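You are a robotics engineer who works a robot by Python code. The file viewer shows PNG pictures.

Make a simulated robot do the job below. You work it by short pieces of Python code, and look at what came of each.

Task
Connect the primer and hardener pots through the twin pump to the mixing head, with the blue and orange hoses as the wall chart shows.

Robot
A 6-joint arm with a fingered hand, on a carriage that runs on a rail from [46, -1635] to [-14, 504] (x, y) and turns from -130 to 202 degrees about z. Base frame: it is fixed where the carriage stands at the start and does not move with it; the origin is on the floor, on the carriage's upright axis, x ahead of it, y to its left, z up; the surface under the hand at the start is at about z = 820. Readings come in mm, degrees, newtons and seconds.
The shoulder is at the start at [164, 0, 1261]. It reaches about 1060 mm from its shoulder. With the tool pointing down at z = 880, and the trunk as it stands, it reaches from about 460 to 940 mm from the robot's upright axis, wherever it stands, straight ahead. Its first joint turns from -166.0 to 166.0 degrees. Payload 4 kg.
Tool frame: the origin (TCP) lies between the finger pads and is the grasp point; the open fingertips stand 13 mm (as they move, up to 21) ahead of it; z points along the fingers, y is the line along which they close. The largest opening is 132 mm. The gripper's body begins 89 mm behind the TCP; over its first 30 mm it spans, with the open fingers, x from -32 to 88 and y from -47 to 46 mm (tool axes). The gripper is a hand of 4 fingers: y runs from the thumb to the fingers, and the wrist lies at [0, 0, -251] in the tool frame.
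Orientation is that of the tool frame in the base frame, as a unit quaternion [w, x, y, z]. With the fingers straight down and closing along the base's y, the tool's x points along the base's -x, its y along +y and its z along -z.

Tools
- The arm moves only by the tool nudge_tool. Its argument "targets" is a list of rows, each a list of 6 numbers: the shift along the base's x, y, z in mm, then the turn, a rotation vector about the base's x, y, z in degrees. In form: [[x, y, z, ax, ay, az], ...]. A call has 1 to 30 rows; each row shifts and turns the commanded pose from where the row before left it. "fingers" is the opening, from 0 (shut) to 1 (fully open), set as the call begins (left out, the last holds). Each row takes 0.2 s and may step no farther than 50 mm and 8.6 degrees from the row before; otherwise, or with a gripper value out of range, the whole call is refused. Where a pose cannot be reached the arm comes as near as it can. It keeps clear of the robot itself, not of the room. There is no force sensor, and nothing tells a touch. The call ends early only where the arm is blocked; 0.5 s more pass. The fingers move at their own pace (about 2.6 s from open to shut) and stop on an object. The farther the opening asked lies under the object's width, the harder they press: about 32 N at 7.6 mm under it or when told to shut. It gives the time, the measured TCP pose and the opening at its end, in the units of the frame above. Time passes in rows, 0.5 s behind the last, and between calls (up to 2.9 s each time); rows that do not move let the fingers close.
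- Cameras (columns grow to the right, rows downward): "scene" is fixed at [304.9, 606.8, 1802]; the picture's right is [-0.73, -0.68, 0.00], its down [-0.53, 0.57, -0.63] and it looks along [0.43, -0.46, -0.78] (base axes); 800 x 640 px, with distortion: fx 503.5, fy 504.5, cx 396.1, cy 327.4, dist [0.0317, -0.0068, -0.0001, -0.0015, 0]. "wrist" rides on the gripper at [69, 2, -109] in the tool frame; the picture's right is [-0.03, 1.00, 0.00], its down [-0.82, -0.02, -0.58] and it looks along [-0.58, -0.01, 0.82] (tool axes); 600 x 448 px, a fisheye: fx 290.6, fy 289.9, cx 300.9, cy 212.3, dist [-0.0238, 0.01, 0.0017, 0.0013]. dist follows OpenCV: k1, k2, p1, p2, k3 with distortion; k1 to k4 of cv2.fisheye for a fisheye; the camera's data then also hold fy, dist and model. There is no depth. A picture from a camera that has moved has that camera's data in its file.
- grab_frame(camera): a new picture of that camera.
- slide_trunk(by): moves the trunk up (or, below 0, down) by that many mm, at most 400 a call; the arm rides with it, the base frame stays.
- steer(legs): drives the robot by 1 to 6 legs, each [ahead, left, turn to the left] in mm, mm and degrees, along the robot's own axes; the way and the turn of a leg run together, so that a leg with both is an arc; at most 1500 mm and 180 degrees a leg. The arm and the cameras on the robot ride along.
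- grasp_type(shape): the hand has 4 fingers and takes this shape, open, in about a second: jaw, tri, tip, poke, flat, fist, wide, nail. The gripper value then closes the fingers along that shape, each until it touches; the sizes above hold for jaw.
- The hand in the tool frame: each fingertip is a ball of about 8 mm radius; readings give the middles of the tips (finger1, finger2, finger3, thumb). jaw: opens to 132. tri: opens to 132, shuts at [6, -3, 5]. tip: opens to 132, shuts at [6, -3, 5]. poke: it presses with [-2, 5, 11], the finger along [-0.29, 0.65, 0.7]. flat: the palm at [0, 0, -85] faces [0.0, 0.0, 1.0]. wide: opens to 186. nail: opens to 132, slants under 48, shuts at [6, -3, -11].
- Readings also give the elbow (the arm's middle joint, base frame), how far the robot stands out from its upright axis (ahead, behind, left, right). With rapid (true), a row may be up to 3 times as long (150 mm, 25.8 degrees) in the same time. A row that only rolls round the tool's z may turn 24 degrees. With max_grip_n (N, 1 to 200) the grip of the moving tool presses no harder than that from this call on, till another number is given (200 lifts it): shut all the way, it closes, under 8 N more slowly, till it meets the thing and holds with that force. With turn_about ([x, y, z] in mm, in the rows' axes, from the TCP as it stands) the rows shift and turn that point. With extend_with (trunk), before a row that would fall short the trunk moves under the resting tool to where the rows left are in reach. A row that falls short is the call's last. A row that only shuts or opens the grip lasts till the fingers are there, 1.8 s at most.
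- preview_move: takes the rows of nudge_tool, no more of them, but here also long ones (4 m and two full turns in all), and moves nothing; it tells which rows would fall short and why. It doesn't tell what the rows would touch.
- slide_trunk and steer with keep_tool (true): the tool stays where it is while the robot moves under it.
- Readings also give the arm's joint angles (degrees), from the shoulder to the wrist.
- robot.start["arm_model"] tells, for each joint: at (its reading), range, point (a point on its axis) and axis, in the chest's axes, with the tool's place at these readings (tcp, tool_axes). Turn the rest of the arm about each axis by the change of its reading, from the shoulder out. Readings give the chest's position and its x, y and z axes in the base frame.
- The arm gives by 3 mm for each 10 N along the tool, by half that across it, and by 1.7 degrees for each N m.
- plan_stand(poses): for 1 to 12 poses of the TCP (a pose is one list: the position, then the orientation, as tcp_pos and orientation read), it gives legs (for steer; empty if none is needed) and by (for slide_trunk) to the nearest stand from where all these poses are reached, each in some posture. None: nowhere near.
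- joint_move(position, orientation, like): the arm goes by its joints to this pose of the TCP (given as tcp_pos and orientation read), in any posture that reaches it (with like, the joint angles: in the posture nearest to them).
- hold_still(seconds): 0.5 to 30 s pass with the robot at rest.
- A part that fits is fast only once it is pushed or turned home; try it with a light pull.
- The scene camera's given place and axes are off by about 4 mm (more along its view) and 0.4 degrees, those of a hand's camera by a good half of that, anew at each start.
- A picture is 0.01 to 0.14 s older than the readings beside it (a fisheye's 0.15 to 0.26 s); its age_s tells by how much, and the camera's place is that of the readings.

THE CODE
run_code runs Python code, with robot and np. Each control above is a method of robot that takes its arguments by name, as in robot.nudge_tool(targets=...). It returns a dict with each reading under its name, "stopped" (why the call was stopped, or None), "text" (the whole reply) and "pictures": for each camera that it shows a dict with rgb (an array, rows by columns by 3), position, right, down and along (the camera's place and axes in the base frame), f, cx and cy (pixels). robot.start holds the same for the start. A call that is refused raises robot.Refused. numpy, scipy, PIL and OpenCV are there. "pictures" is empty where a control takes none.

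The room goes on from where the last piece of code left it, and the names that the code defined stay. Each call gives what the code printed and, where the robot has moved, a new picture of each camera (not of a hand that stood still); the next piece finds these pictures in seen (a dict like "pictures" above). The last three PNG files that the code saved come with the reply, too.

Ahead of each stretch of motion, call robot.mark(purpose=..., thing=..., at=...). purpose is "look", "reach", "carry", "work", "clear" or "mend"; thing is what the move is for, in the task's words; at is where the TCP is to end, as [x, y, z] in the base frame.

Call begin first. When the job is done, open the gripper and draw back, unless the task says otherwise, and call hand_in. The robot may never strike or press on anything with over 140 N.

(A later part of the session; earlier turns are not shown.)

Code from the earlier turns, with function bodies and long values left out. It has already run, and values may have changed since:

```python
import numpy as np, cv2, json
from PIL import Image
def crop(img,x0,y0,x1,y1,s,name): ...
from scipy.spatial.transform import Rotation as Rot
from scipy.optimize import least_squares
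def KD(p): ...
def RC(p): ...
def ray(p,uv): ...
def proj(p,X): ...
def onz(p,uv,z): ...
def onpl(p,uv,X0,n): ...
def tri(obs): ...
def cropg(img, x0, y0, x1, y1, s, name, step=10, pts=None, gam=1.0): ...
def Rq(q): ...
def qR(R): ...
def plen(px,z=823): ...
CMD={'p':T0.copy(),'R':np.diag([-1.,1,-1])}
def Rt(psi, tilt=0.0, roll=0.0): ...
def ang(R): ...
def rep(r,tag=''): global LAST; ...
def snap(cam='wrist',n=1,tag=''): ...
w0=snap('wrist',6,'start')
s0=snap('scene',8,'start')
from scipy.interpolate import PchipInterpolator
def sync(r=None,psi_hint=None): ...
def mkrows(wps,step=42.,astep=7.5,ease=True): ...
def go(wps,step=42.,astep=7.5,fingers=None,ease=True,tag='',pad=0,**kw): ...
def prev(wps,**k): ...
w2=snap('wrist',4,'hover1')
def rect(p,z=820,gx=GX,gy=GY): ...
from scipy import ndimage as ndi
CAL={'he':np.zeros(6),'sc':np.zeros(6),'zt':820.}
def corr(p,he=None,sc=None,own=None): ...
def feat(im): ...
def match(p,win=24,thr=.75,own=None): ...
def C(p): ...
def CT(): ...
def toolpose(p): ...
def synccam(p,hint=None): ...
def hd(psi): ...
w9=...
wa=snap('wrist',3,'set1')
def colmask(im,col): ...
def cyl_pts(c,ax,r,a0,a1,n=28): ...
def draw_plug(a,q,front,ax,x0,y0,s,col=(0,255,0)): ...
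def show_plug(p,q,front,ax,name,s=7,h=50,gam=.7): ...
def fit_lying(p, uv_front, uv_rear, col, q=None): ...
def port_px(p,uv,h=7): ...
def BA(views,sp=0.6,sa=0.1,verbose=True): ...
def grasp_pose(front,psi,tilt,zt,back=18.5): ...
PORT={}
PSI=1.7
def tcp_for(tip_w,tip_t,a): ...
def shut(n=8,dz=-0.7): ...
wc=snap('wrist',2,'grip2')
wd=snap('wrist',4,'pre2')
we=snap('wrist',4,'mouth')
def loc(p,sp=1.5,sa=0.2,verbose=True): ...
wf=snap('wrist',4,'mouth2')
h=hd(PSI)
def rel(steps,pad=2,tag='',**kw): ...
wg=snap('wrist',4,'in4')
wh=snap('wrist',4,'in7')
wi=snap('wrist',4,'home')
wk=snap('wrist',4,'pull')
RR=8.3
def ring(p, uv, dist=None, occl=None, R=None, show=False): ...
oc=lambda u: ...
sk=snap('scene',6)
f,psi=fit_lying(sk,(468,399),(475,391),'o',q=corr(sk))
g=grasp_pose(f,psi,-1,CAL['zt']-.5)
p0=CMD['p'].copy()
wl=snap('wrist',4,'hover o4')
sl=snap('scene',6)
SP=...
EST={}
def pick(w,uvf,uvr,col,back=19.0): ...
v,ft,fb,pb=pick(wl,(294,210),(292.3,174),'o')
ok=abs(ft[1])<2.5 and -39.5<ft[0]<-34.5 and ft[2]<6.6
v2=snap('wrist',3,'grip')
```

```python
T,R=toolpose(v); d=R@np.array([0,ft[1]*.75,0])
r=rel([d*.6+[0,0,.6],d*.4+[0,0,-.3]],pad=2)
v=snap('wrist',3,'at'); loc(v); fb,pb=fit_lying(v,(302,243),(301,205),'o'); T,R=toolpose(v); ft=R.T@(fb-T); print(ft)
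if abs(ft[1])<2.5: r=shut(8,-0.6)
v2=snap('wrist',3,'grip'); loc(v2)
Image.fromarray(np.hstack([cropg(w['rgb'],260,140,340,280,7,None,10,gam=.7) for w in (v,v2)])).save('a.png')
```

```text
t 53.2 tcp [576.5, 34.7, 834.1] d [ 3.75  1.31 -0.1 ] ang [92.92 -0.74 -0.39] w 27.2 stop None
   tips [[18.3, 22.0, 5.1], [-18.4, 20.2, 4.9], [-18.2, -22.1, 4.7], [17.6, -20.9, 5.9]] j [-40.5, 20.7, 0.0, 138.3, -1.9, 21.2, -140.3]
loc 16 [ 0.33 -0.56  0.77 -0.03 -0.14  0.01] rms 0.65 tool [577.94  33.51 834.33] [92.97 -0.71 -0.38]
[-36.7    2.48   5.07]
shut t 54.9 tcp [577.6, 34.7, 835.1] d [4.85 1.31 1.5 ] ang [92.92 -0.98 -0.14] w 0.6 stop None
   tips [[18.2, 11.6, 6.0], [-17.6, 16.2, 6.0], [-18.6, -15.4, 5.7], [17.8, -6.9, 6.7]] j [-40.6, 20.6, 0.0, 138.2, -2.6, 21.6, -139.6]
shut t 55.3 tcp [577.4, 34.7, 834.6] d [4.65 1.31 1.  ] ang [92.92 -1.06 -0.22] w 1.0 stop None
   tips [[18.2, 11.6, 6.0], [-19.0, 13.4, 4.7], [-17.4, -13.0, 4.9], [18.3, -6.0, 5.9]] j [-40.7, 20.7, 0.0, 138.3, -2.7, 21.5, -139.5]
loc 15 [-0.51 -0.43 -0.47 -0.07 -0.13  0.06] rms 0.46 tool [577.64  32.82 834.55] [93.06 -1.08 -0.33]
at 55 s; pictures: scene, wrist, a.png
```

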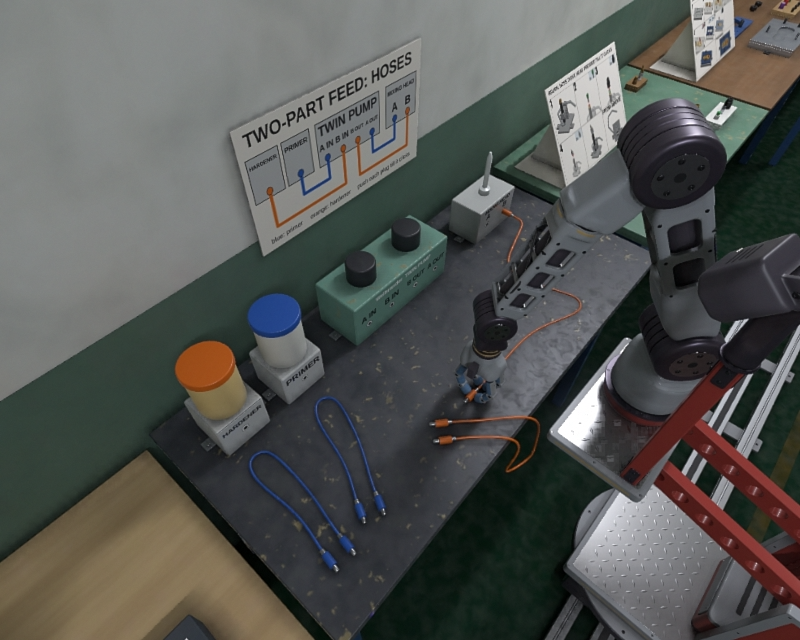

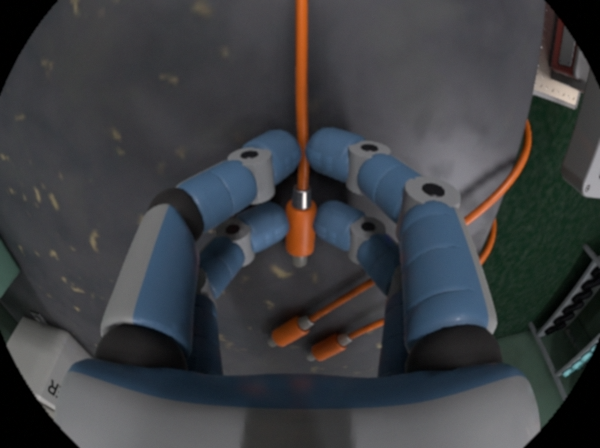

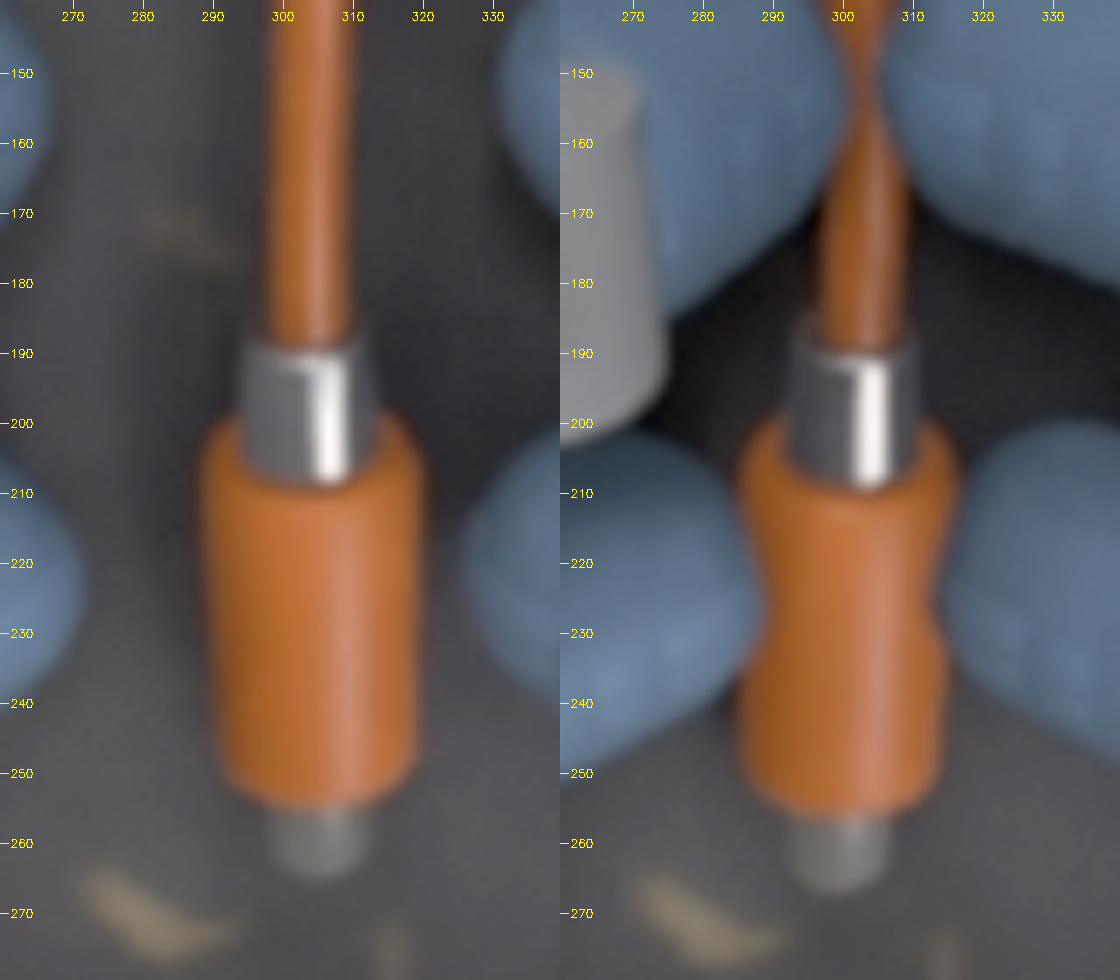

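```python
CMD['p']=CMD['p']+np.array([2.7,0.7,-0.8])   # back to the robot's own commanded pose
def mkrows(wps,step=42.,astep=7.5,ease=True):
    W=np.array([np.r_[CMD['p'],CMD['a']]]+[np.r_[w[0],w[1]] for w in wps],float)
    seg=np.maximum(np.linalg.norm(np.diff(W[:,:3],axis=0),axis=1)/step,np.linalg.norm(np.diff(W[:,3:],axis=0),axis=1)/astep)+1e-6
    s=np.r_[0,np.cumsum(seg)]; f=PchipInterpolator(s,W,axis=0)
    D=f(np.linspace(0,s[-1],1500))
    c=np.r_[0,np.cumsum(np.maximum(np.linalg.norm(np.diff(D[:,:3],axis=0),axis=1)/step,np.linalg.norm(np.diff(D[:,3:],axis=0),axis=1)/astep)+1e-9)]
    L=c[-1]; tail=[]
    if ease:
        tail=[t/step for t in (24,12,5,2,.7) if t<step*.7]
        while tail and sum(tail)>.6*L: tail=tail[1:]
    head=[.35,.75] if (ease and L>4) else []
    n=max(1,int(np.ceil(L-sum(tail)-sum(head)-1e-3))); w=np.array(head+[(L-sum(tail)-sum(head))/n]*n+tail)
    u=np.cumsum(w); Q=np.array([np.interp(u,c,D[:,k]) for k in range(6)]).T; Q[-1]=W[-1]
    rows=[];p=CMD['p'];R=CMD['R']
    for q in Q:
        Rn=Rt(*q[3:]); rows.append([float(x) for x in np.r_[q[:3]-p,Rot.from_matrix(Rn@R.T).as_rotvec(degrees=True)]]); p=q[:3];R=Rn
    return rows,Q
def inhand(p,col):
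    im=cv2.GaussianBlur(p['rgb'],(0,0),.5).astype(np.float32)
    M=(im[...,0]-im[...,2]) if col=='o' else (im[...,2]-im[...,0]-1.2*np.maximum(im[...,1]-im[...,0],0))
    def mid(v0,v1):
        row=M[v0:v1,275:326].mean(0); xs=np.arange(275,326); f=np.interp(np.arange(275,325,.05),xs,row); x=np.arange(275,325,.05)
        lo=np.percentile(f,10); m=f>lo+.35*(f.max()-lo); return (x[m][0]+x[m][-1])/2,x[m][-1]-x[m][0]
    uf,wf_=mid(240,246); c=int(round(uf)); colv=M[236:266,c-3:c+4].mean(1); y=np.arange(236,265,.05); f=np.interp(y,np.arange(236,266),colv)
    top=np.median(colv[4:12]); lo=colv[-4:].mean(); vf=y[f>(top+lo)/2][-1]
    ur,wr=mid(204,210); ct=CT()
    A=onpl(ct,(uf,242.5),[0,0,5.2],[0,0,1]); B=onpl(ct,(ur,206.5),[0,0,5.2],[0,0,1]); yaw=np.degrees(np.arctan2(A[1]-B[1],B[0]-A[0]))
    xf=-34.6-.73*(vf-VF0); tip=np.array([xf-12,A[1]+(A[0]-(xf-12))*np.tan(np.radians(yaw)),5.2])
    print('inhand uf %.1f w %.1f ur %.1f w %.1f vf %.1f yaw %.1f'%(uf,wf_,ur,wr,vf,yaw),'tip',tip); return tip,yaw
VF0=252.3
for w in (wd,wg,wk): inhand(w,'o')
TIP,yw=inhand(v2,'o')
PORT['BOUT']=np.array([866.3,-81.8,870.9])
a=[PSI-yw*.8,0.5,0]; pre=tcp_for(PORT['BOUT']-14*h,TIP,a); print(pre)
robot.mark(purpose='carry',thing='orange hose to pump B OUT',at=[round(x) for x in pre+26*h])
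p0=CMD['p'].copy()
r=go([(p0+[0,0,22],[93,-1,0]),(p0+[45,-10,70],[72,0,0]),(pre+[-70,12,35],[22,.5,0]),(pre+[-18,0,2],[a[0]+2,.5,0]),(pre,a)],step=30,pad=2)
w=snap('wrist',4,'preBOUT'); loc(w); print('err',toolpose(w)[0]-CMD['p'])
cropg(w['rgb'],250,130,350,320,6,'a.png',10,gam=.7);
```

```text
inhand uf 299.3 w 27.4 ur 298.3 w 30.5 vf 253.0 yaw -0.6 tip [-47.07  -0.57   5.2 ]
inhand uf 299.4 w 27.4 ur 298.4 w 30.7 vf 253.1 yaw -0.4 tip [-47.15  -0.46   5.2 ]
inhand uf 299.7 w 28.3 ur 298.9 w 30.5 vf 251.9 yaw -0.6 tip [-46.27  -0.34   5.2 ]
inhand uf 299.9 w 29.1 ur 300.6 w 32.2 vf 256.0 yaw -2.6 tip [-49.3   -0.85   5.2 ]
[803.01 -84.59 875.67]
 t 59.4 tcp [803.4, -85.8, 874.4] d [ 0.39 -1.21 -1.27] ang [ 3.9   0.34 -0.01] w 0.9 stop None
   tips [[17.9, 10.5, 6.1], [-19.0, 13.4, 4.7], [-17.4, -13.0, 4.9], [18.3, -6.0, 5.9]] j [-12.4, 29.1, 0.0, 111.7, -0.2, 38.8, -81.1]
loc 17 [-0.4   0.68 -0.31 -0.04  0.   -0.05] rms 0.93 tool [803.13 -86.95 873.78] [ 3.91  0.4  -0.1 ]
err [ 0.12 -2.36 -1.89]
at 59 s; pictures: scene, wrist, a.png
```

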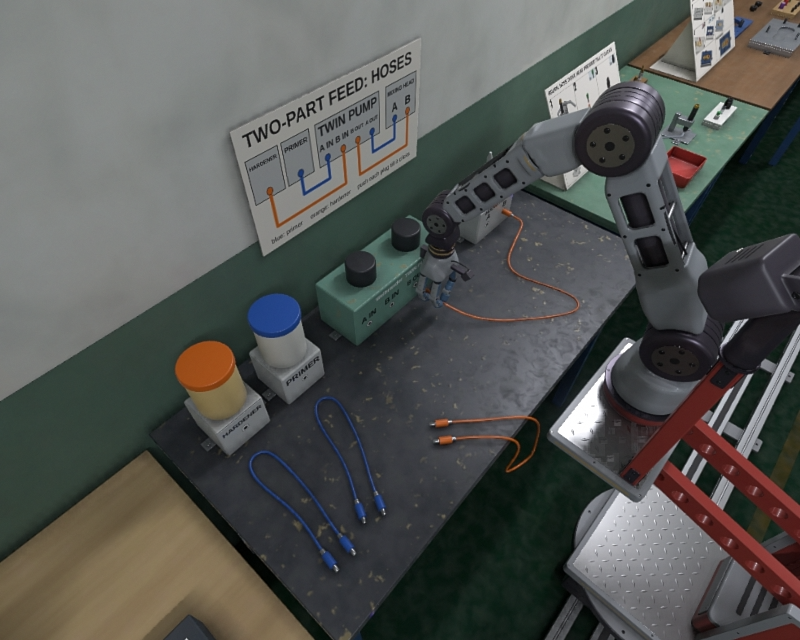

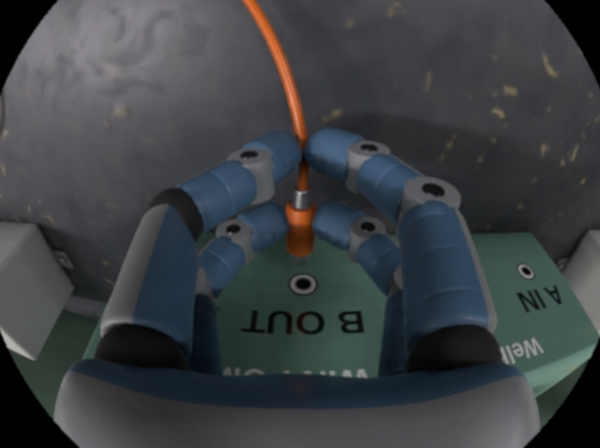

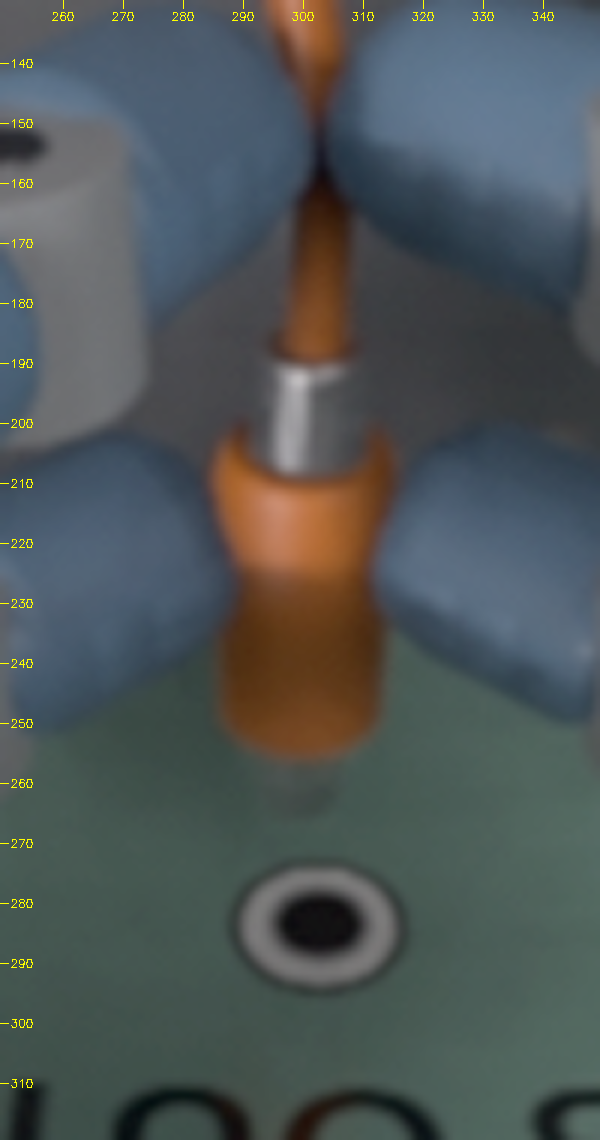

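```python
c,n,e=ring(w,port_px(w,(302.7,283.5),9)); T,R=toolpose(w); print(c,n,e,T+R@c, onz(C(w),proj(CT(),c),870.9))
def prof(p,c):
    ct=CT(); Rw=toolpose(p)[1]; e1=Rw.T@np.cross([0,0,1.],hd(PSI)); rs=np.arange(0,11,.5); g=p['rgb'].astype(np.float32).mean(2); o=0
    for s in (1,-1):
        U=proj(ct,c+s*rs[:,None]*e1); o=o+ndi.map_coordinates(g,[U[:,1],U[:,0]],order=3)/2
    return o.round()
print(prof(w,c)); print(prof(wd,ring(wd,(302,280.6))[0]))
def hole(p,c0):
    # edge of the black hole: radius seen if the port were at c0
    ct=CT(); Rw=toolpose(p)[1]; e1=Rw.T@np.cross([0,0,1.],hd(PSI)); e2=Rw.T@np.array([0,0,1.]); g=p['rgb'].astype(np.float32).mean(2)
    rs=np.arange(2,8.6,.05); out=[]
    for t in np.radians([0,15,30,150,165,180,195,210,330,345]):
        U=proj(ct,c0+rs[:,None]*(np.cos(t)*e1+np.sin(t)*e2)); v=ndi.map_coordinates(g,[U[:,1],U[:,0]],order=3); pk=v.max(); lo=v[:10].mean()
        i=np.argmax(v>(pk+lo)/2); j=len(v)-1-np.argmax(v[::-1]>lo+.75*(pk-lo)); out.append((rs[i],rs[j]))
    return np.mean(out,0)
print(hole(w,c),hole(wd,ring(wd,(302,280.6))[0]),hole(wa,ring(wa,(300.5,341))[0]),hole(w9,ring(w9,(299.5,296))[0]))
TIP,yw=inhand(w,'o')
```

```text
[-63.57   0.67   2.51] 72 0.03958300662342307 [866.52 -81.96 871.72] [867.5  -81.91 870.9 ]
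[ 6.  6.  6.  6.  5.  5.  5. 10. 25. 46. 66. 81. 88. 87. 77. 57. 38. 34.
 41. 47. 49. 49.]
[  4.   4.   4.   6.   6.   6.   6.  13.  31.  55.  78.  94. 103. 105.
  98.  79.  56.  54.  68.  79.  84.  85.]
[4.5  7.25] [4.52 7.44] [4.53 7.48] [4.4  7.47]
inhand uf 299.6 w 28.2 ur 300.0 w 31.3 vf 256.3 yaw -2.2 tip [-49.48  -0.91   5.2 ]
at 59 s; pictures: none, as the robot has not moved
```

```python
def port_world(w,uv,occl=None,dist=None,wz=.5):
    c,n,e=ring(w,uv,dist,occl); T,R=toolpose(w); A=T+R@c; B=onz(C(w),proj(CT(),c),870.9); print('ring',c,proj(CT(),c),n,round(e,3),A,B); return (1-wz)*A+wz*B
def approach(w,Pw,TIP,stand=2.0,da=(0,0,0)):
    T,R=toolpose(w); R2=Rt(*(ang(R)+da)); d=(Pw-stand*h)-(T+R2@TIP); print('move',d)
    a=CMD['a']+da; tg=CMD['p']+d; fw=d@h
    return go([(tg-.5*fw*h,a),(tg,a)],step=4,pad=2,tag='approach')
Pw=port_world(w,port_px(w,(302.7,283.5),9))
r=approach(w,Pw,TIP)
w2_=snap('wrist',4,'mouthBOUT'); loc(w2_); T,R=toolpose(w2_); print('err',T-CMD['p'],'tip-port',T+R@TIP-Pw)
def oc(u): return u[1]<259 and abs(u[0]-300)<14
Pw2=port_world(w2_,proj(C(w2_),Pw),oc,164); print('tip-port',T+R@TIP-Pw2)
cropg(w2_['rgb'],265,170,335,310,8,'a.png',10,gam=.7);
```

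```text
ring [-63.57   0.67   2.51] [302.67 283.65] 72 0.04 [866.52 -81.96 871.72] [867.5  -81.91 870.9 ]
move [12.41  2.5   2.38]
approach t 60.9 tcp [816.2, -83.4, 877.6] d [ 0.77 -1.31 -0.45] ang [ 3.9   0.34 -0.01] w 0.9 stop None
   tips [[17.9, 10.5, 6.1], [-19.0, 13.4, 4.7], [-17.4, -13.0, 4.9], [18.3, -6.0, 5.9]] j [-12.4, 30.2, 0.0, 109.0, -0.2, 40.4, -81.1]
loc 15 [-0.43 -1.25 -0.04  0.    0.01 -0.04] rms 0.75 tool [817.07 -84.02 875.65] [ 4.05  0.4  -0.01]
err [ 1.64 -1.93 -2.4 ] tip-port [-0.48  0.5  -0.52]
ring [-50.73  -1.24   5.38] [298.79 265.29] 51 0.02 [867.79 -81.67 870.62] [867.49 -81.68 870.9 ]
tip-port [-1.12  0.24  0.03]
at 61 s; pictures: scene, wrist, a.png
```

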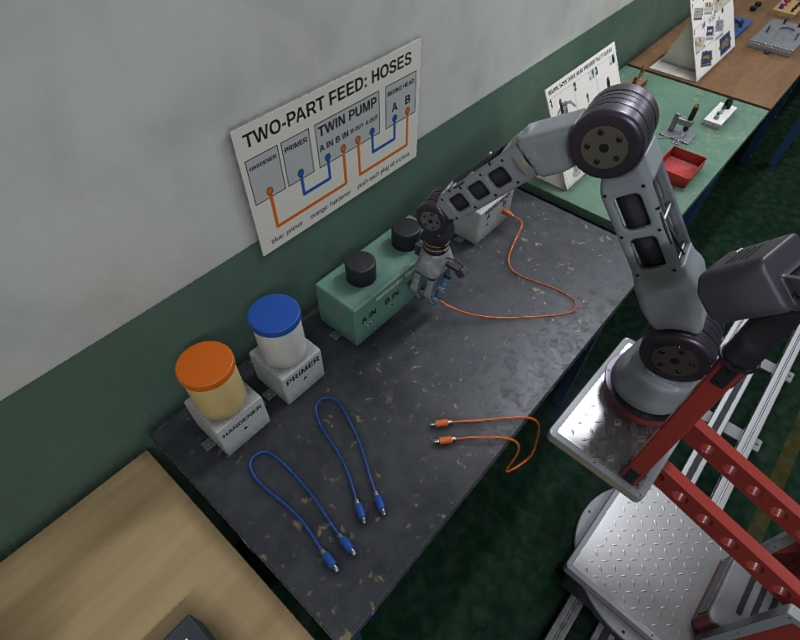

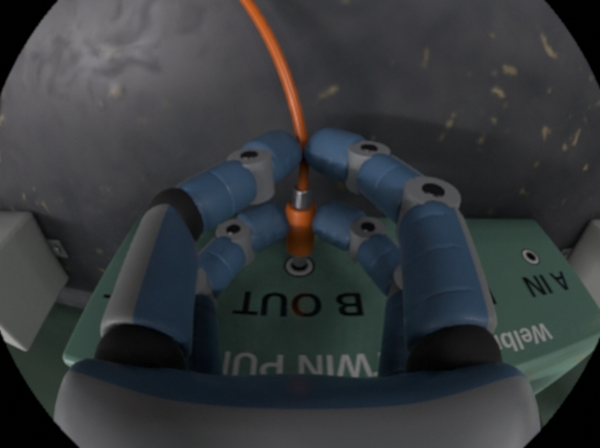

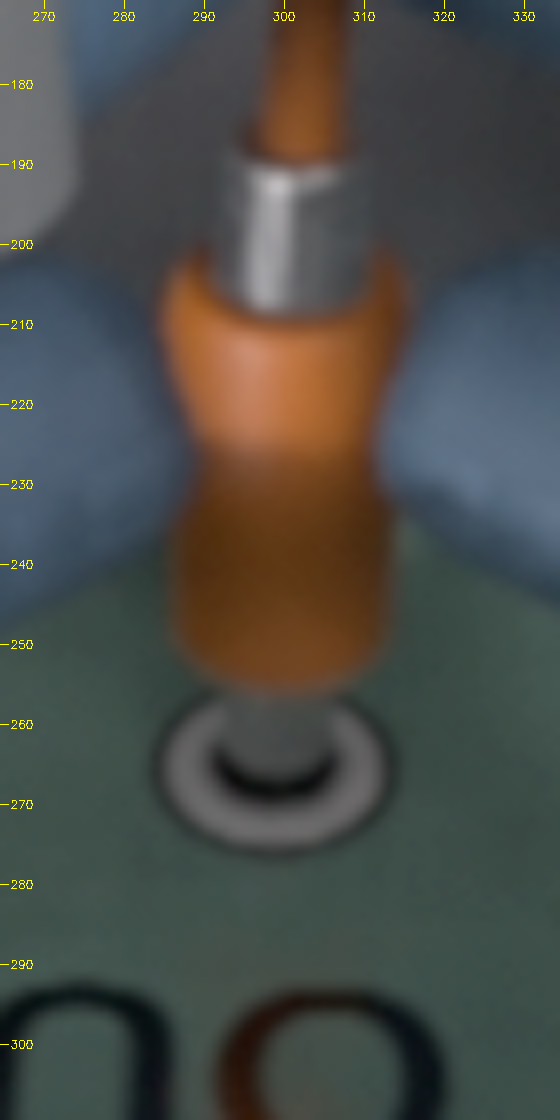

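```python
def seat(wm,Pw,TIP,col,thing,press=4.0):
    T,R=toolpose(wm); e=Pw-(T+R@TIP); fw=e@h; lat=e-fw*h; pics=[wm]
    robot.mark(purpose='work',thing=thing,at=[round(x) for x in T+(fw+12)*h])
    rel([lat*.8+fw*.5*h,(fw*.5+1.5)*h,2.5*h],pad=2,tag='enter')
    w=snap('wrist',3,'enter'); loc(w); pics.append(w); t2,_=inhand(w,col); T2,R2=toolpose(w); dep=(T2+R2@t2-Pw)@h; print('depth',dep,'slip',t2-TIP)
    if dep>2 and abs(t2[0]-TIP[0])<1.2:
        rest=12-dep+press
        rel([rest/4*h]*4,pad=3,max_grip_n=25,fingers=0.0,tag='home')
        w=snap('wrist',3,'home'); loc(w); pics.append(w); t3,_=inhand(w,col); T3,R3=toolpose(w); print('depth',(T3+R3@t3-Pw)@h,'lag',(CMD['p']-T3)@h-(CMDm-T)@h)
    return pics
def strip(pics,name='a.png',s=6,gam=.6): Image.fromarray(np.hstack([cropg(w['rgb'],268,175,332,300,s,None,10,gam=gam) for w in pics])).save(name)
CMDm=CMD['p'].copy(); PORT['BOUT']=Pw2
pics=seat(w2_,Pw2,TIP,'o','orange hose plug into pump B OUT'); strip(pics)
```

```text
enter t 62.0 tcp [820.4, -82.4, 876.0] d [-0.14 -0.24 -2.02] ang [ 3.9   0.57 -0.13] w 0.8 stop None
   tips [[17.9, 10.5, 6.1], [-19.0, 13.4, 4.7], [-17.9, -12.3, 3.7], [18.3, -6.0, 5.9]] j [-12.3, 30.6, 0.0, 108.3, -0.2, 40.7, -81.3]
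loc 15 [-0.77  0.4  -0.01 -0.03  0.02  0.07] rms 0.72 tool [820.83 -84.14 876.07] [4.07 0.4  0.06]
inhand uf 299.6 w 27.9 ur 300.0 w 31.2 vf 255.4 yaw -2.1 tip [-48.83  -0.85   5.2 ]
depth 1.9843573416197668 slip [0.66 0.06 0.  ]
at 62 s; pictures: scene, wrist, a.png
```

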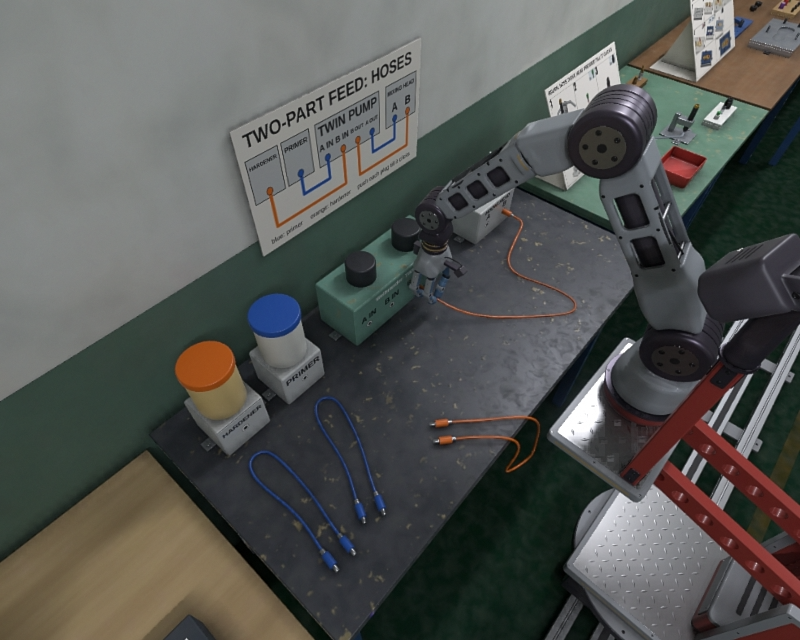

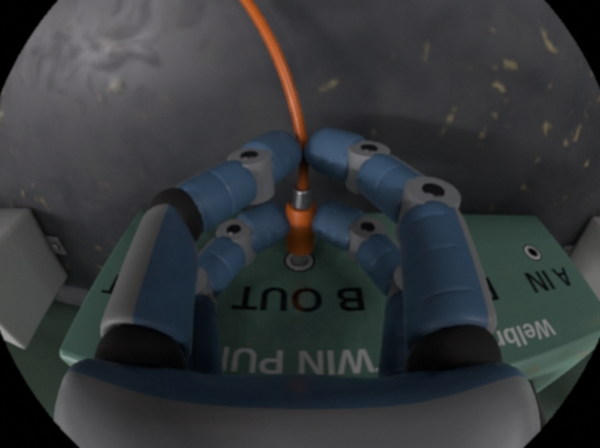

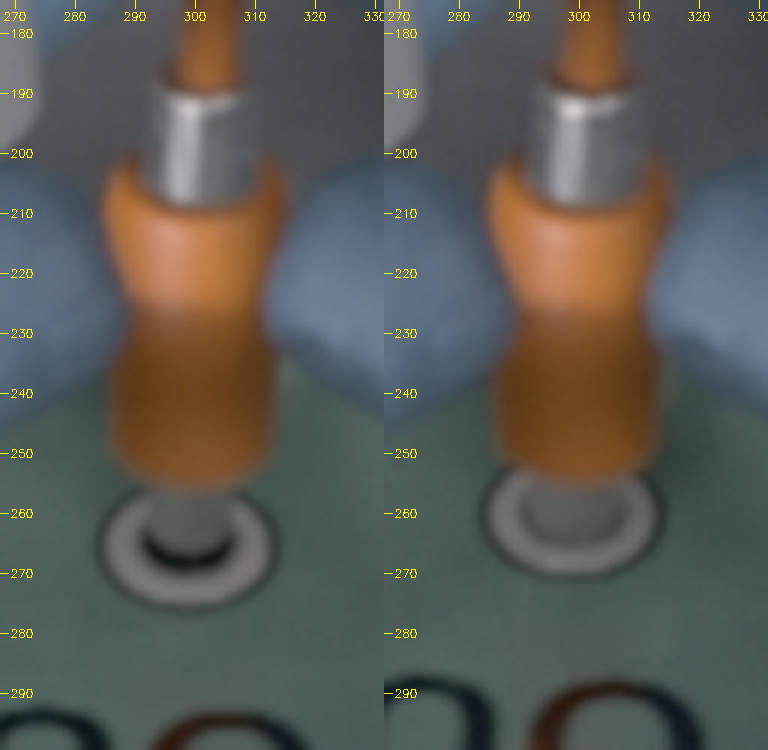

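```python
def home(Pw,col,rest):
    rel([rest/4*h]*4,pad=3,max_grip_n=25,fingers=0.0,tag='home')
    w=snap('wrist',3,'home'); loc(w); t3,_=inhand(w,col); T3,R3=toolpose(w); print('depth',(T3+R3@t3-Pw)@h,'lag',(CMD['p']-T3)@h); return w
pics.append(home(Pw2,'o',14.0)); strip(pics)
```

```text
home t 63.5 tcp [832.6, -82.6, 876.4] d [-1.93 -0.85 -1.62] ang [ 4.01 -0.23 -0.11] w 0.9 stop None
   tips [[19.1, 9.2, 5.0], [-18.9, 12.5, 4.1], [-18.0, -10.9, 3.8], [18.3, -6.0, 5.9]] j [-12.0, 31.8, 0.0, 105.9, -0.1, 42.4, -81.5]
loc 13 [ 0.05  0.53  0.28  0.15 -0.03  0.13] rms 1.15 tool [831.62 -83.77 876.21] [4.14 0.02 0.05]
inhand uf 300.1 w 29.6 ur 300.4 w 31.0 vf 254.4 yaw -2.0 tip [-48.1   -0.54   5.2 ]
depth 12.005362782605209 lag 2.9738330247992315
at 64 s; pictures: scene, wrist, a.png
```

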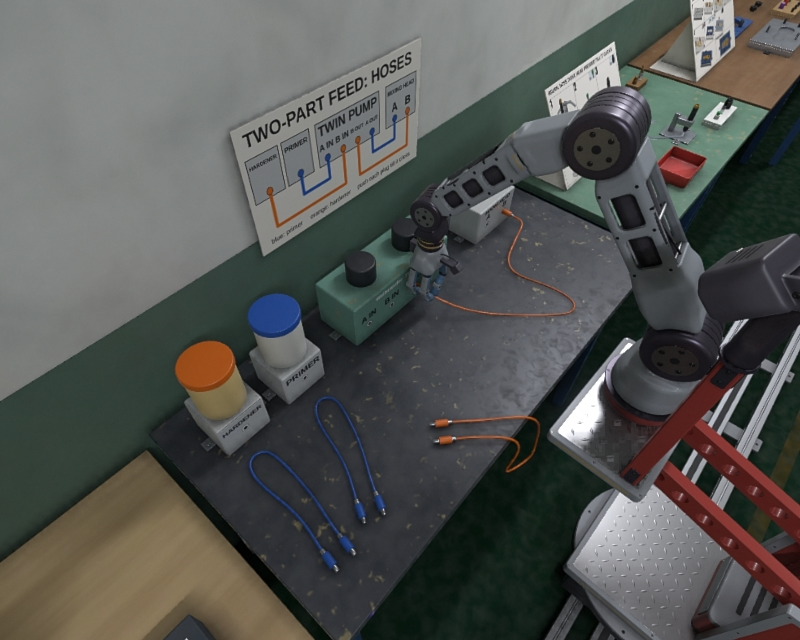

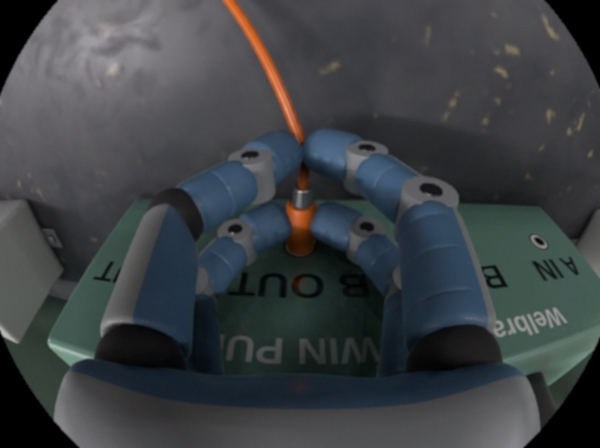

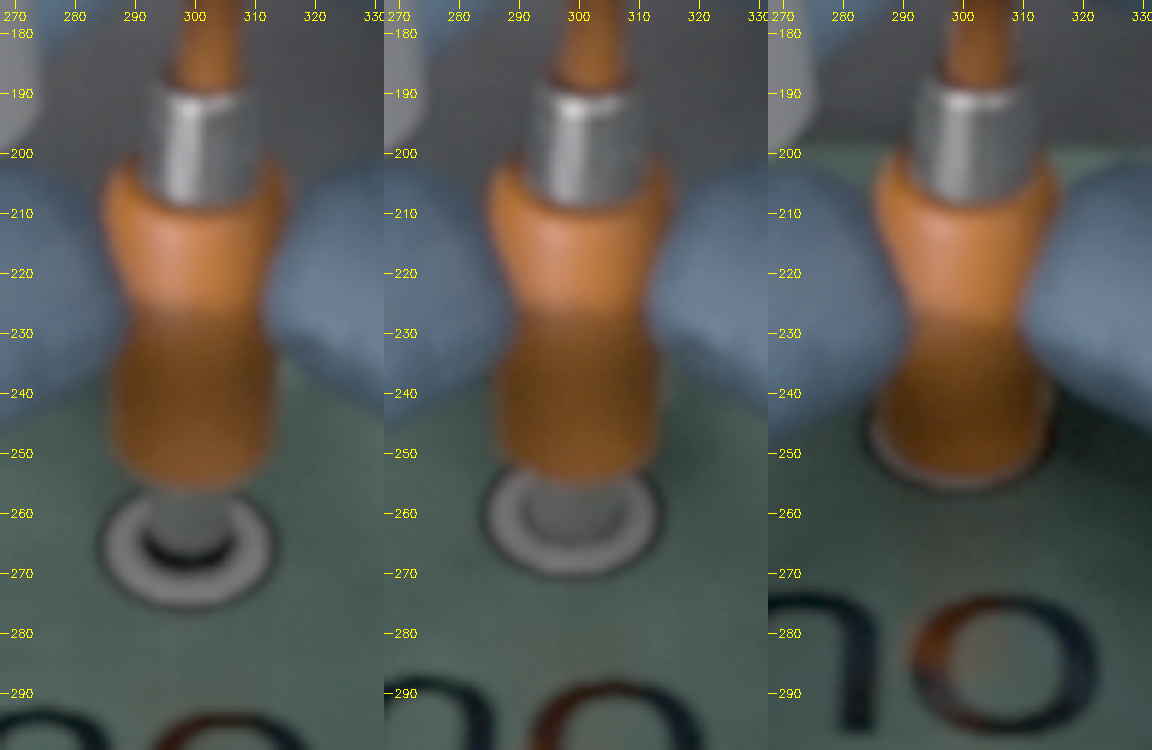

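```python
def pull(wh_,Pw,col,extra=2.6):
    T,R=toolpose(wh_); lag=(CMD['p']-T)@h
    rel([-(lag+extra)/2*h]*2,pad=3,max_grip_n=10,fingers=0.0,tag='pull')
    w=snap('wrist',3,'pull'); loc(w); t3,_=inhand(w,col); T3,R3=toolpose(w); print('depth',(T3+R3@t3-Pw)@h,'lag',(CMD['p']-T3)@h); return w
pics.append(pull(pics[-1],Pw2,'o')); strip(pics[-2:],s=8)
q=corr(s0)
for a_,b_,pts in [((452,421),(527,417),[(535,419),(538.3,426),(537,440),(533,452)]),((456,438),(510,439),[(516,442),(518.5,448),(514,459),(507,470.5)])]:
    A=onz(q,a_,824);B=onz(q,b_,824); n=np.cross(A-B,[0,0,1]); print(A,B,[onpl(q,u,A,n) for u in pts])
# platform corner seen by both cameras
print(tri([(corr(sl),(549,433)),(C(wl),(533,164))]))
cropg(wl['rgb'],440,40,600,260,5,'b.png',20,gam=.7);
```

```text
pull t 65.0 tcp [829.5, -83.0, 878.6] d [ 0.54 -1.09  0.58] ang [ 3.9   0.57 -0.13] w 0.4 stop None
   tips [[18.5, 10.2, 5.9], [-18.9, 12.5, 4.1], [-17.9, -11.4, 4.3], [18.5, -7.6, 6.0]] j [-12.1, 31.4, 0.0, 106.6, -0.2, 41.6, -81.3]
loc 13 [ 0.64 -0.27 -0.22  0.15 -0.04  0.2 ] rms 1.14 tool [830.92 -83.34 876.65] [4.13 0.55 0.04]
inhand uf 299.1 w 29.7 ur 299.6 w 30.7 vf 254.9 yaw -2.3 tip [-48.46  -1.12   5.2 ]
depth 11.752670314025261 lag -1.9116950667204549
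[567.77 132.59 824.  ] [455.5   13.47 824.  ] [array([441.76,  -1.1 , 813.01]), array([431.45, -12.05, 779.37]), array([422.52, -21.52, 709.26]), array([419.2 , -25.05, 644.46])]
[536.55 157.89 824.  ] [452.46  81.78 824.  ] [array([441.25,  71.64, 810.76]), array([433.24,  64.39, 782.62]), array([432.66,  63.87, 727.05]), array([435.96,  66.86, 663.84])]
(array([400.72,  19.87, 831.14]), [array([-0.96,  0.29]), array([ 2.24, -1.13])])
at 65 s; pictures: scene, wrist, a.png, b.png
```

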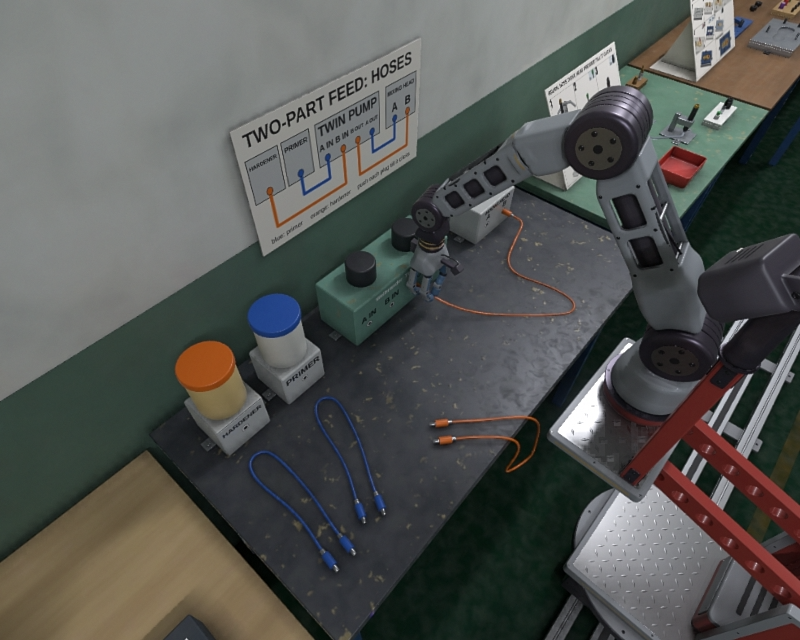

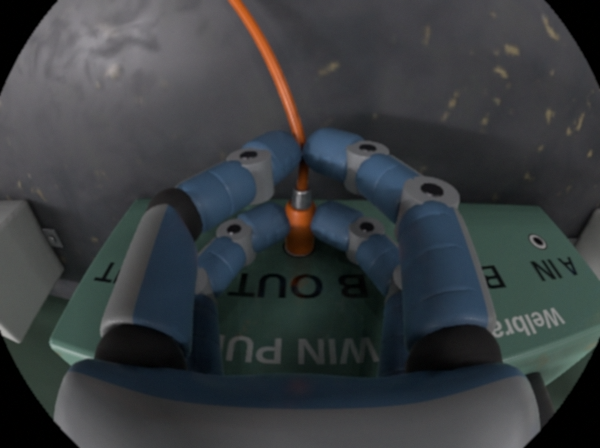

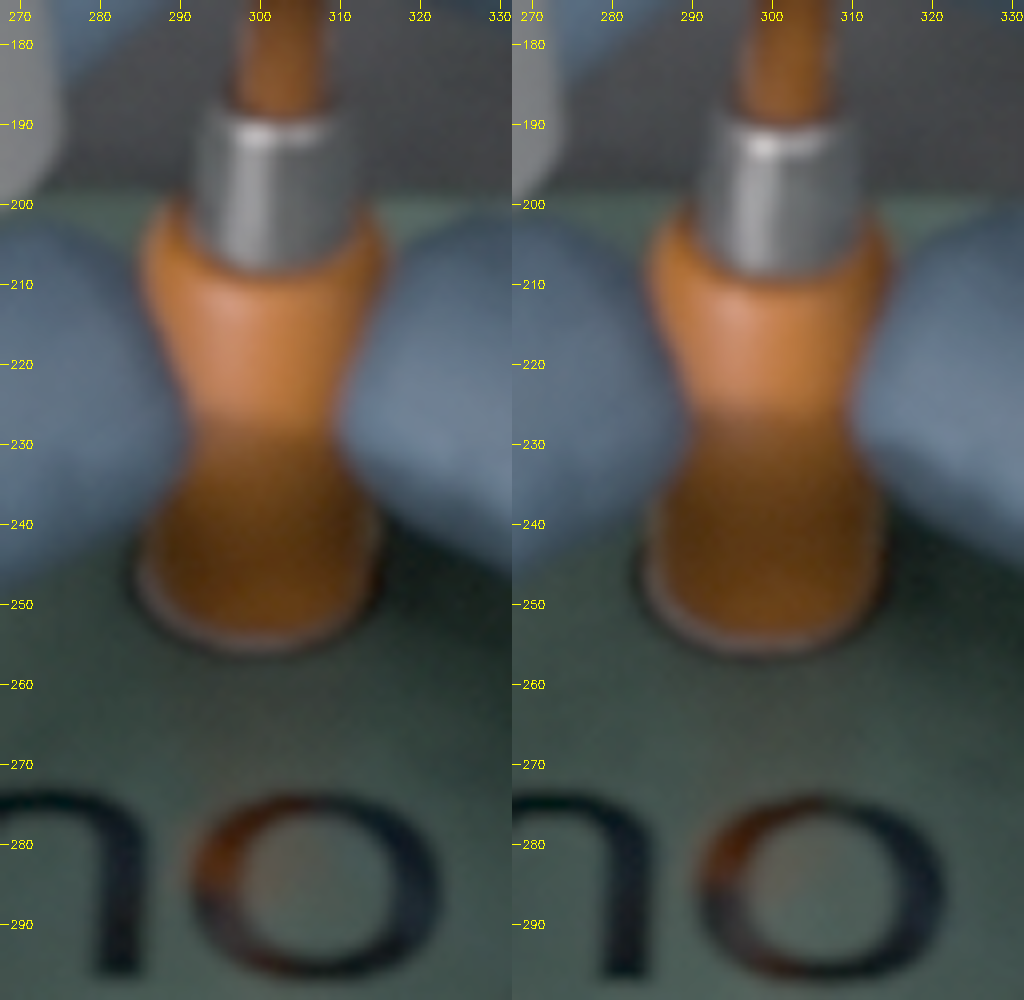

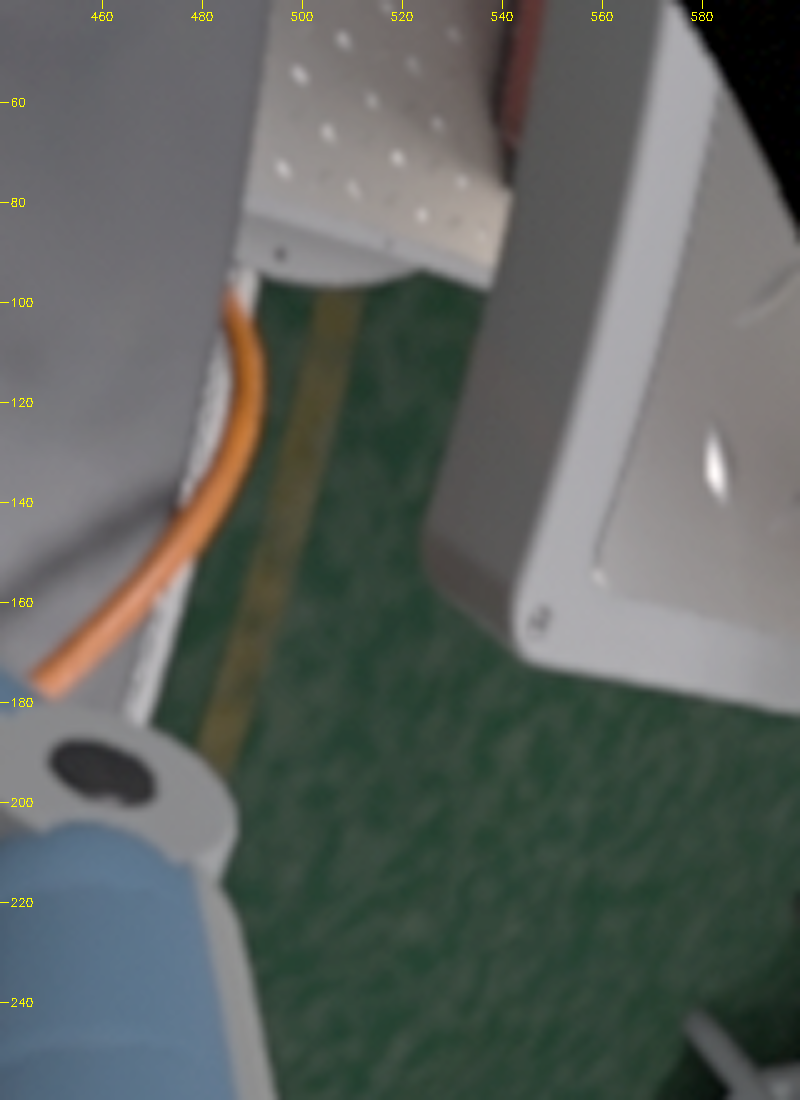

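```python
f,psi=fit_lying(s0,(382,508),(377,494.5),'b',q=corr(s0)); print(f,psi); psi-=360
show_plug(s0,corr(s0),f,hd(psi),'a.png',12,25)
def release(thing):
    p0=CMD['p'].copy(); robot.mark(purpose='clear',thing=thing,at=[round(x) for x in p0+[-30,0,60]])
    return rel([1.5*h,[0,0,0],[0,0,0]],pad=1,fingers=0.2,tag='open')
release('orange hose plug in pump B OUT')
g=grasp_pose(f,psi,-1,CAL['zt']-.5); print(g)
robot.mark(purpose='reach',thing='blue hose',at=[round(v) for v in g])
p0=CMD['p'].copy()
r=go([(p0+[-8,0,30],[3,0,0]),(p0+[-50,8,80],[-14,0,0]),([680,-10,975],[-100,0,0])],step=35,astep=8.3)
r=rep(robot.steer(legs=[[-8.4,300,0]])); print(r['robot x, y, heading'],r['chest position'])
sync()
r=go([(g+[18,-14,75],[psi+22,-1,0]),(g+[0,0,36],[psi,-1,0])],step=35,astep=8.3,pad=2)
w=snap('wrist',4,'hover b4'); loc(w); print('err',toolpose(w)[0]-CMD['p'])
cropg(w['rgb'],200,80,400,300,5,'b.png',20,gam=.7);
```

```text
[548.16 371.56 828.79] 153.57116636537387
open t 65.9 tcp [831.0, -82.7, 875.0] d [ 0.54 -0.83 -3.02] ang [ 3.9   0.45 -0.13] w 27.4 stop None
   tips [[18.2, 22.5, 6.7], [-17.9, 21.9, 5.2], [-18.0, -21.9, 5.7], [17.4, -22.2, 4.3]] j [-12.1, 31.6, 0.0, 106.5, -0.2, 41.5, -81.4]
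[580.76 355.35 834.2 ]
 t 70.2 tcp [681.4, -9.5, 973.5] d [ 1.4  0.5 -1.5] ang [-100.14   -0.01    0.16] w 27.9 stop None
   tips [[18.2, 22.5, 6.7], [-19.1, 20.8, 5.4], [-18.0, -21.9, 5.7], [17.4, -22.2, 4.3]] j [-26.1, 10.5, 0.0, 122.1, 0.0, 47.3, 36.4]
 t 72.3 tcp [674.7, 283.8, 973.8] d [ -5.3 293.8  -1.2] ang [-99.82   0.07   0.09] w 27.9 stop None
   tips [[18.2, 22.5, 6.7], [-19.1, 20.8, 5.4], [-18.0, -21.9, 5.7], [17.4, -22.2, 4.3]] j [-26.0, 10.5, 0.0, 122.1, 0.0, 47.3, 36.3]
[-4.7, 92.6, 0.5] [296.6, 95.3, 1039.8]
 t 76.4 tcp [580.8, 355.7, 869.4] d [ 0.04  0.35 -0.8 ] ang [153.76  -1.11   0.21] w 27.9 stop None
   tips [[18.2, 22.5, 6.7], [-19.1, 20.8, 5.4], [-18.0, -21.9, 5.7], [17.4, -22.2, 4.3]] j [-42.6, 17.9, 0.0, 133.4, -2.2, 28.5, 161.2]
loc 4 [ 0.45  0.51  0.21  0.02 -0.01 -0.14] rms 0.41 tool [580.88 355.02 868.47] [153.82  -0.95   0.29]
err [ 0.12 -0.33 -1.73]
at 76 s; pictures: scene, wrist, a.png, b.png
```

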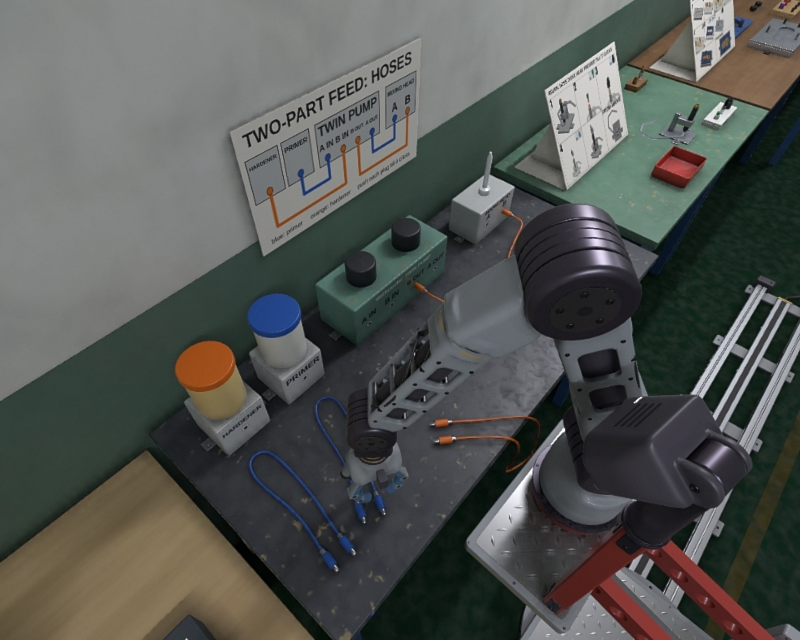

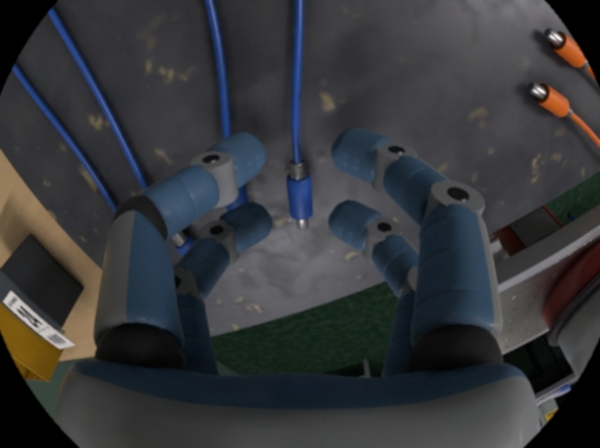

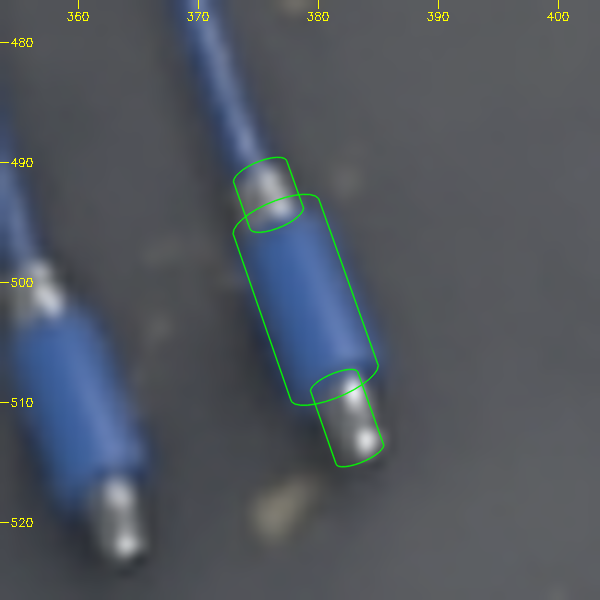

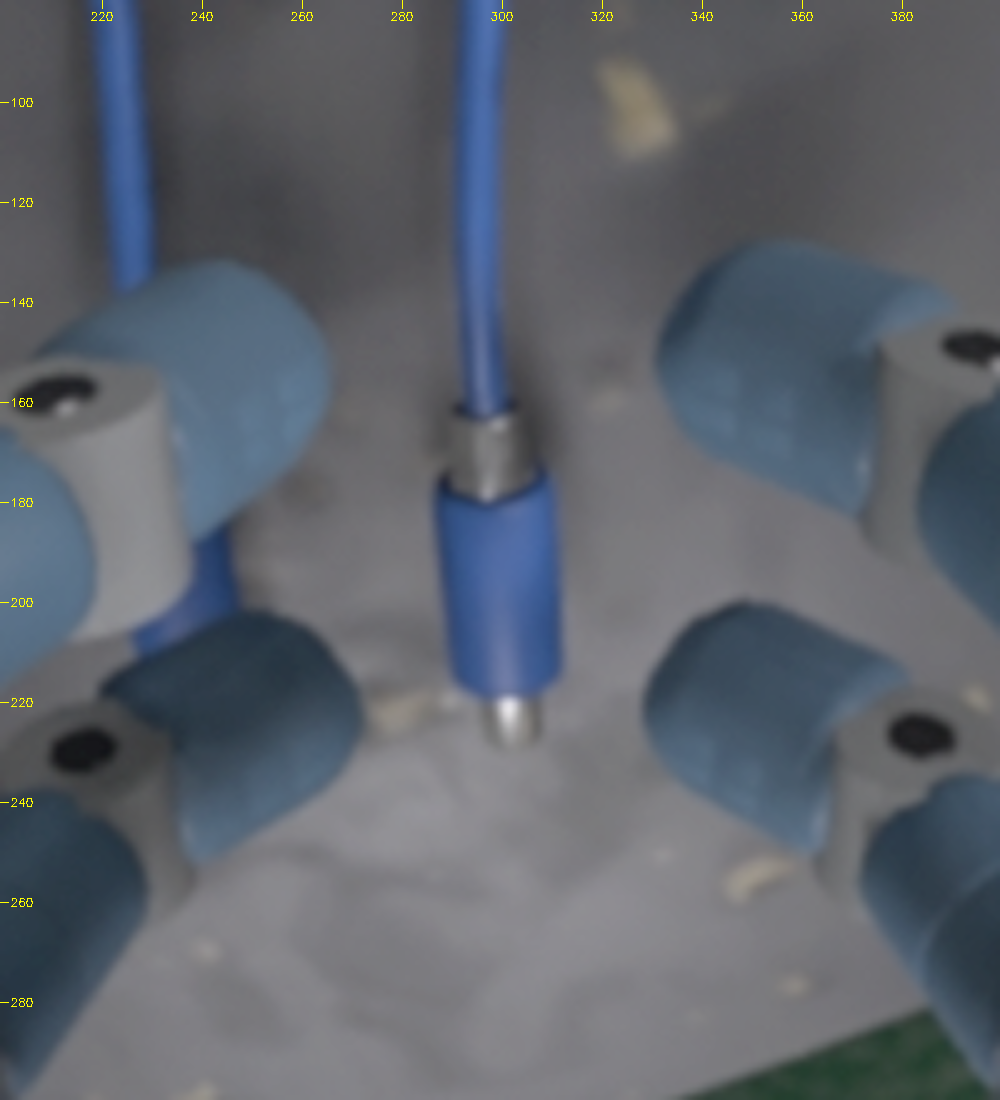

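```python
def pick(w,uvf,uvr,col,back=19.0,k=.7):
    f,psi=fit_lying(w,uvf,uvr,col); T,R=toolpose(w); psi+=360*np.round((CMD['a'][0]-psi)/360); print('plug',f,psi)
    g=grasp_pose(f,psi,-1,CAL['zt']-.6,back)-k*(T-CMD['p']); a=[psi,-1,0]
    go([(g+[0,0,17],a),(g,a)],step=12,pad=2,tag='down')
    v=snap('wrist',3,'at'); loc(v)
    fb,pb=fit_lying(v,(300,245),(299,206),col); T,R=toolpose(v); ft=R.T@(fb-T); print('in tool',ft,(pb-ang(R)[0]+180)%360-180)
    ok=abs(ft[1])<2.8 and -40<ft[0]<-35.3 and ft[2]<6.3
    if ok: shut(8,-0.4)
    v2=snap('wrist',3,'grip')
    Image.fromarray(np.hstack([show_plug(v,C(v),fb,hd(pb),None,5,60),cropg(v2['rgb'],240,165,360,285,5,None,10,gam=.7)])).save('a.png')
    return ok,v,v2,ft
ok,v,v2,ft=pick(w,(301,213),(298,177),'b')
if ok: TIP,yw=inhand(v2,'b')
```

```text
plug [545.71 371.77 828.79] -204.27028524821174
down t 78.1 tcp [578.9, 357.2, 835.5] d [-0.38  0.37  0.19] ang [155.51  -0.97   0.14] w 27.9 stop None
   tips [[18.2, 22.5, 6.7], [-19.1, 20.8, 5.4], [-18.0, -21.9, 5.7], [17.4, -22.2, 4.3]] j [-42.9, 22.4, 0.0, 134.6, -2.7, 22.9, 160.3]
loc 5 [-0.17 -0.16 -1.62  0.03  0.   -0.06] rms 0.55 tool [578.28 355.56 834.53] [155.6   -1.05   0.19]
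in tool [-36.92  -0.79   5.07] 0.5185861172700754
shut t 79.8 tcp [576.9, 357.4, 836.2] d [-2.38  0.57  1.29] ang [155.51  -0.97   0.14] w 0.3 stop None
   tips [[18.3, 6.7, 7.2], [-18.6, 14.2, 4.9], [-17.8, -12.6, 4.9], [18.0, -10.2, 6.6]] j [-43.1, 22.3, 0.0, 134.5, -2.8, 22.9, 160.6]
shut t 80.3 tcp [576.8, 357.4, 836.2] d [-2.48  0.57  1.29] ang [155.51  -0.97   0.14] w 0.0 stop None
   tips [[18.3, 6.7, 7.2], [-18.0, 12.9, 4.7], [-17.7, -12.2, 5.7], [18.7, -9.8, 6.8]] j [-43.1, 22.3, 0.0, 134.5, -2.7, 22.9, 160.5]
inhand uf 302.7 w 27.5 ur 301.6 w 30.1 vf 253.5 yaw -0.0 tip [-47.48   1.36   5.2 ]
at 80 s; pictures: scene, wrist, a.png
```

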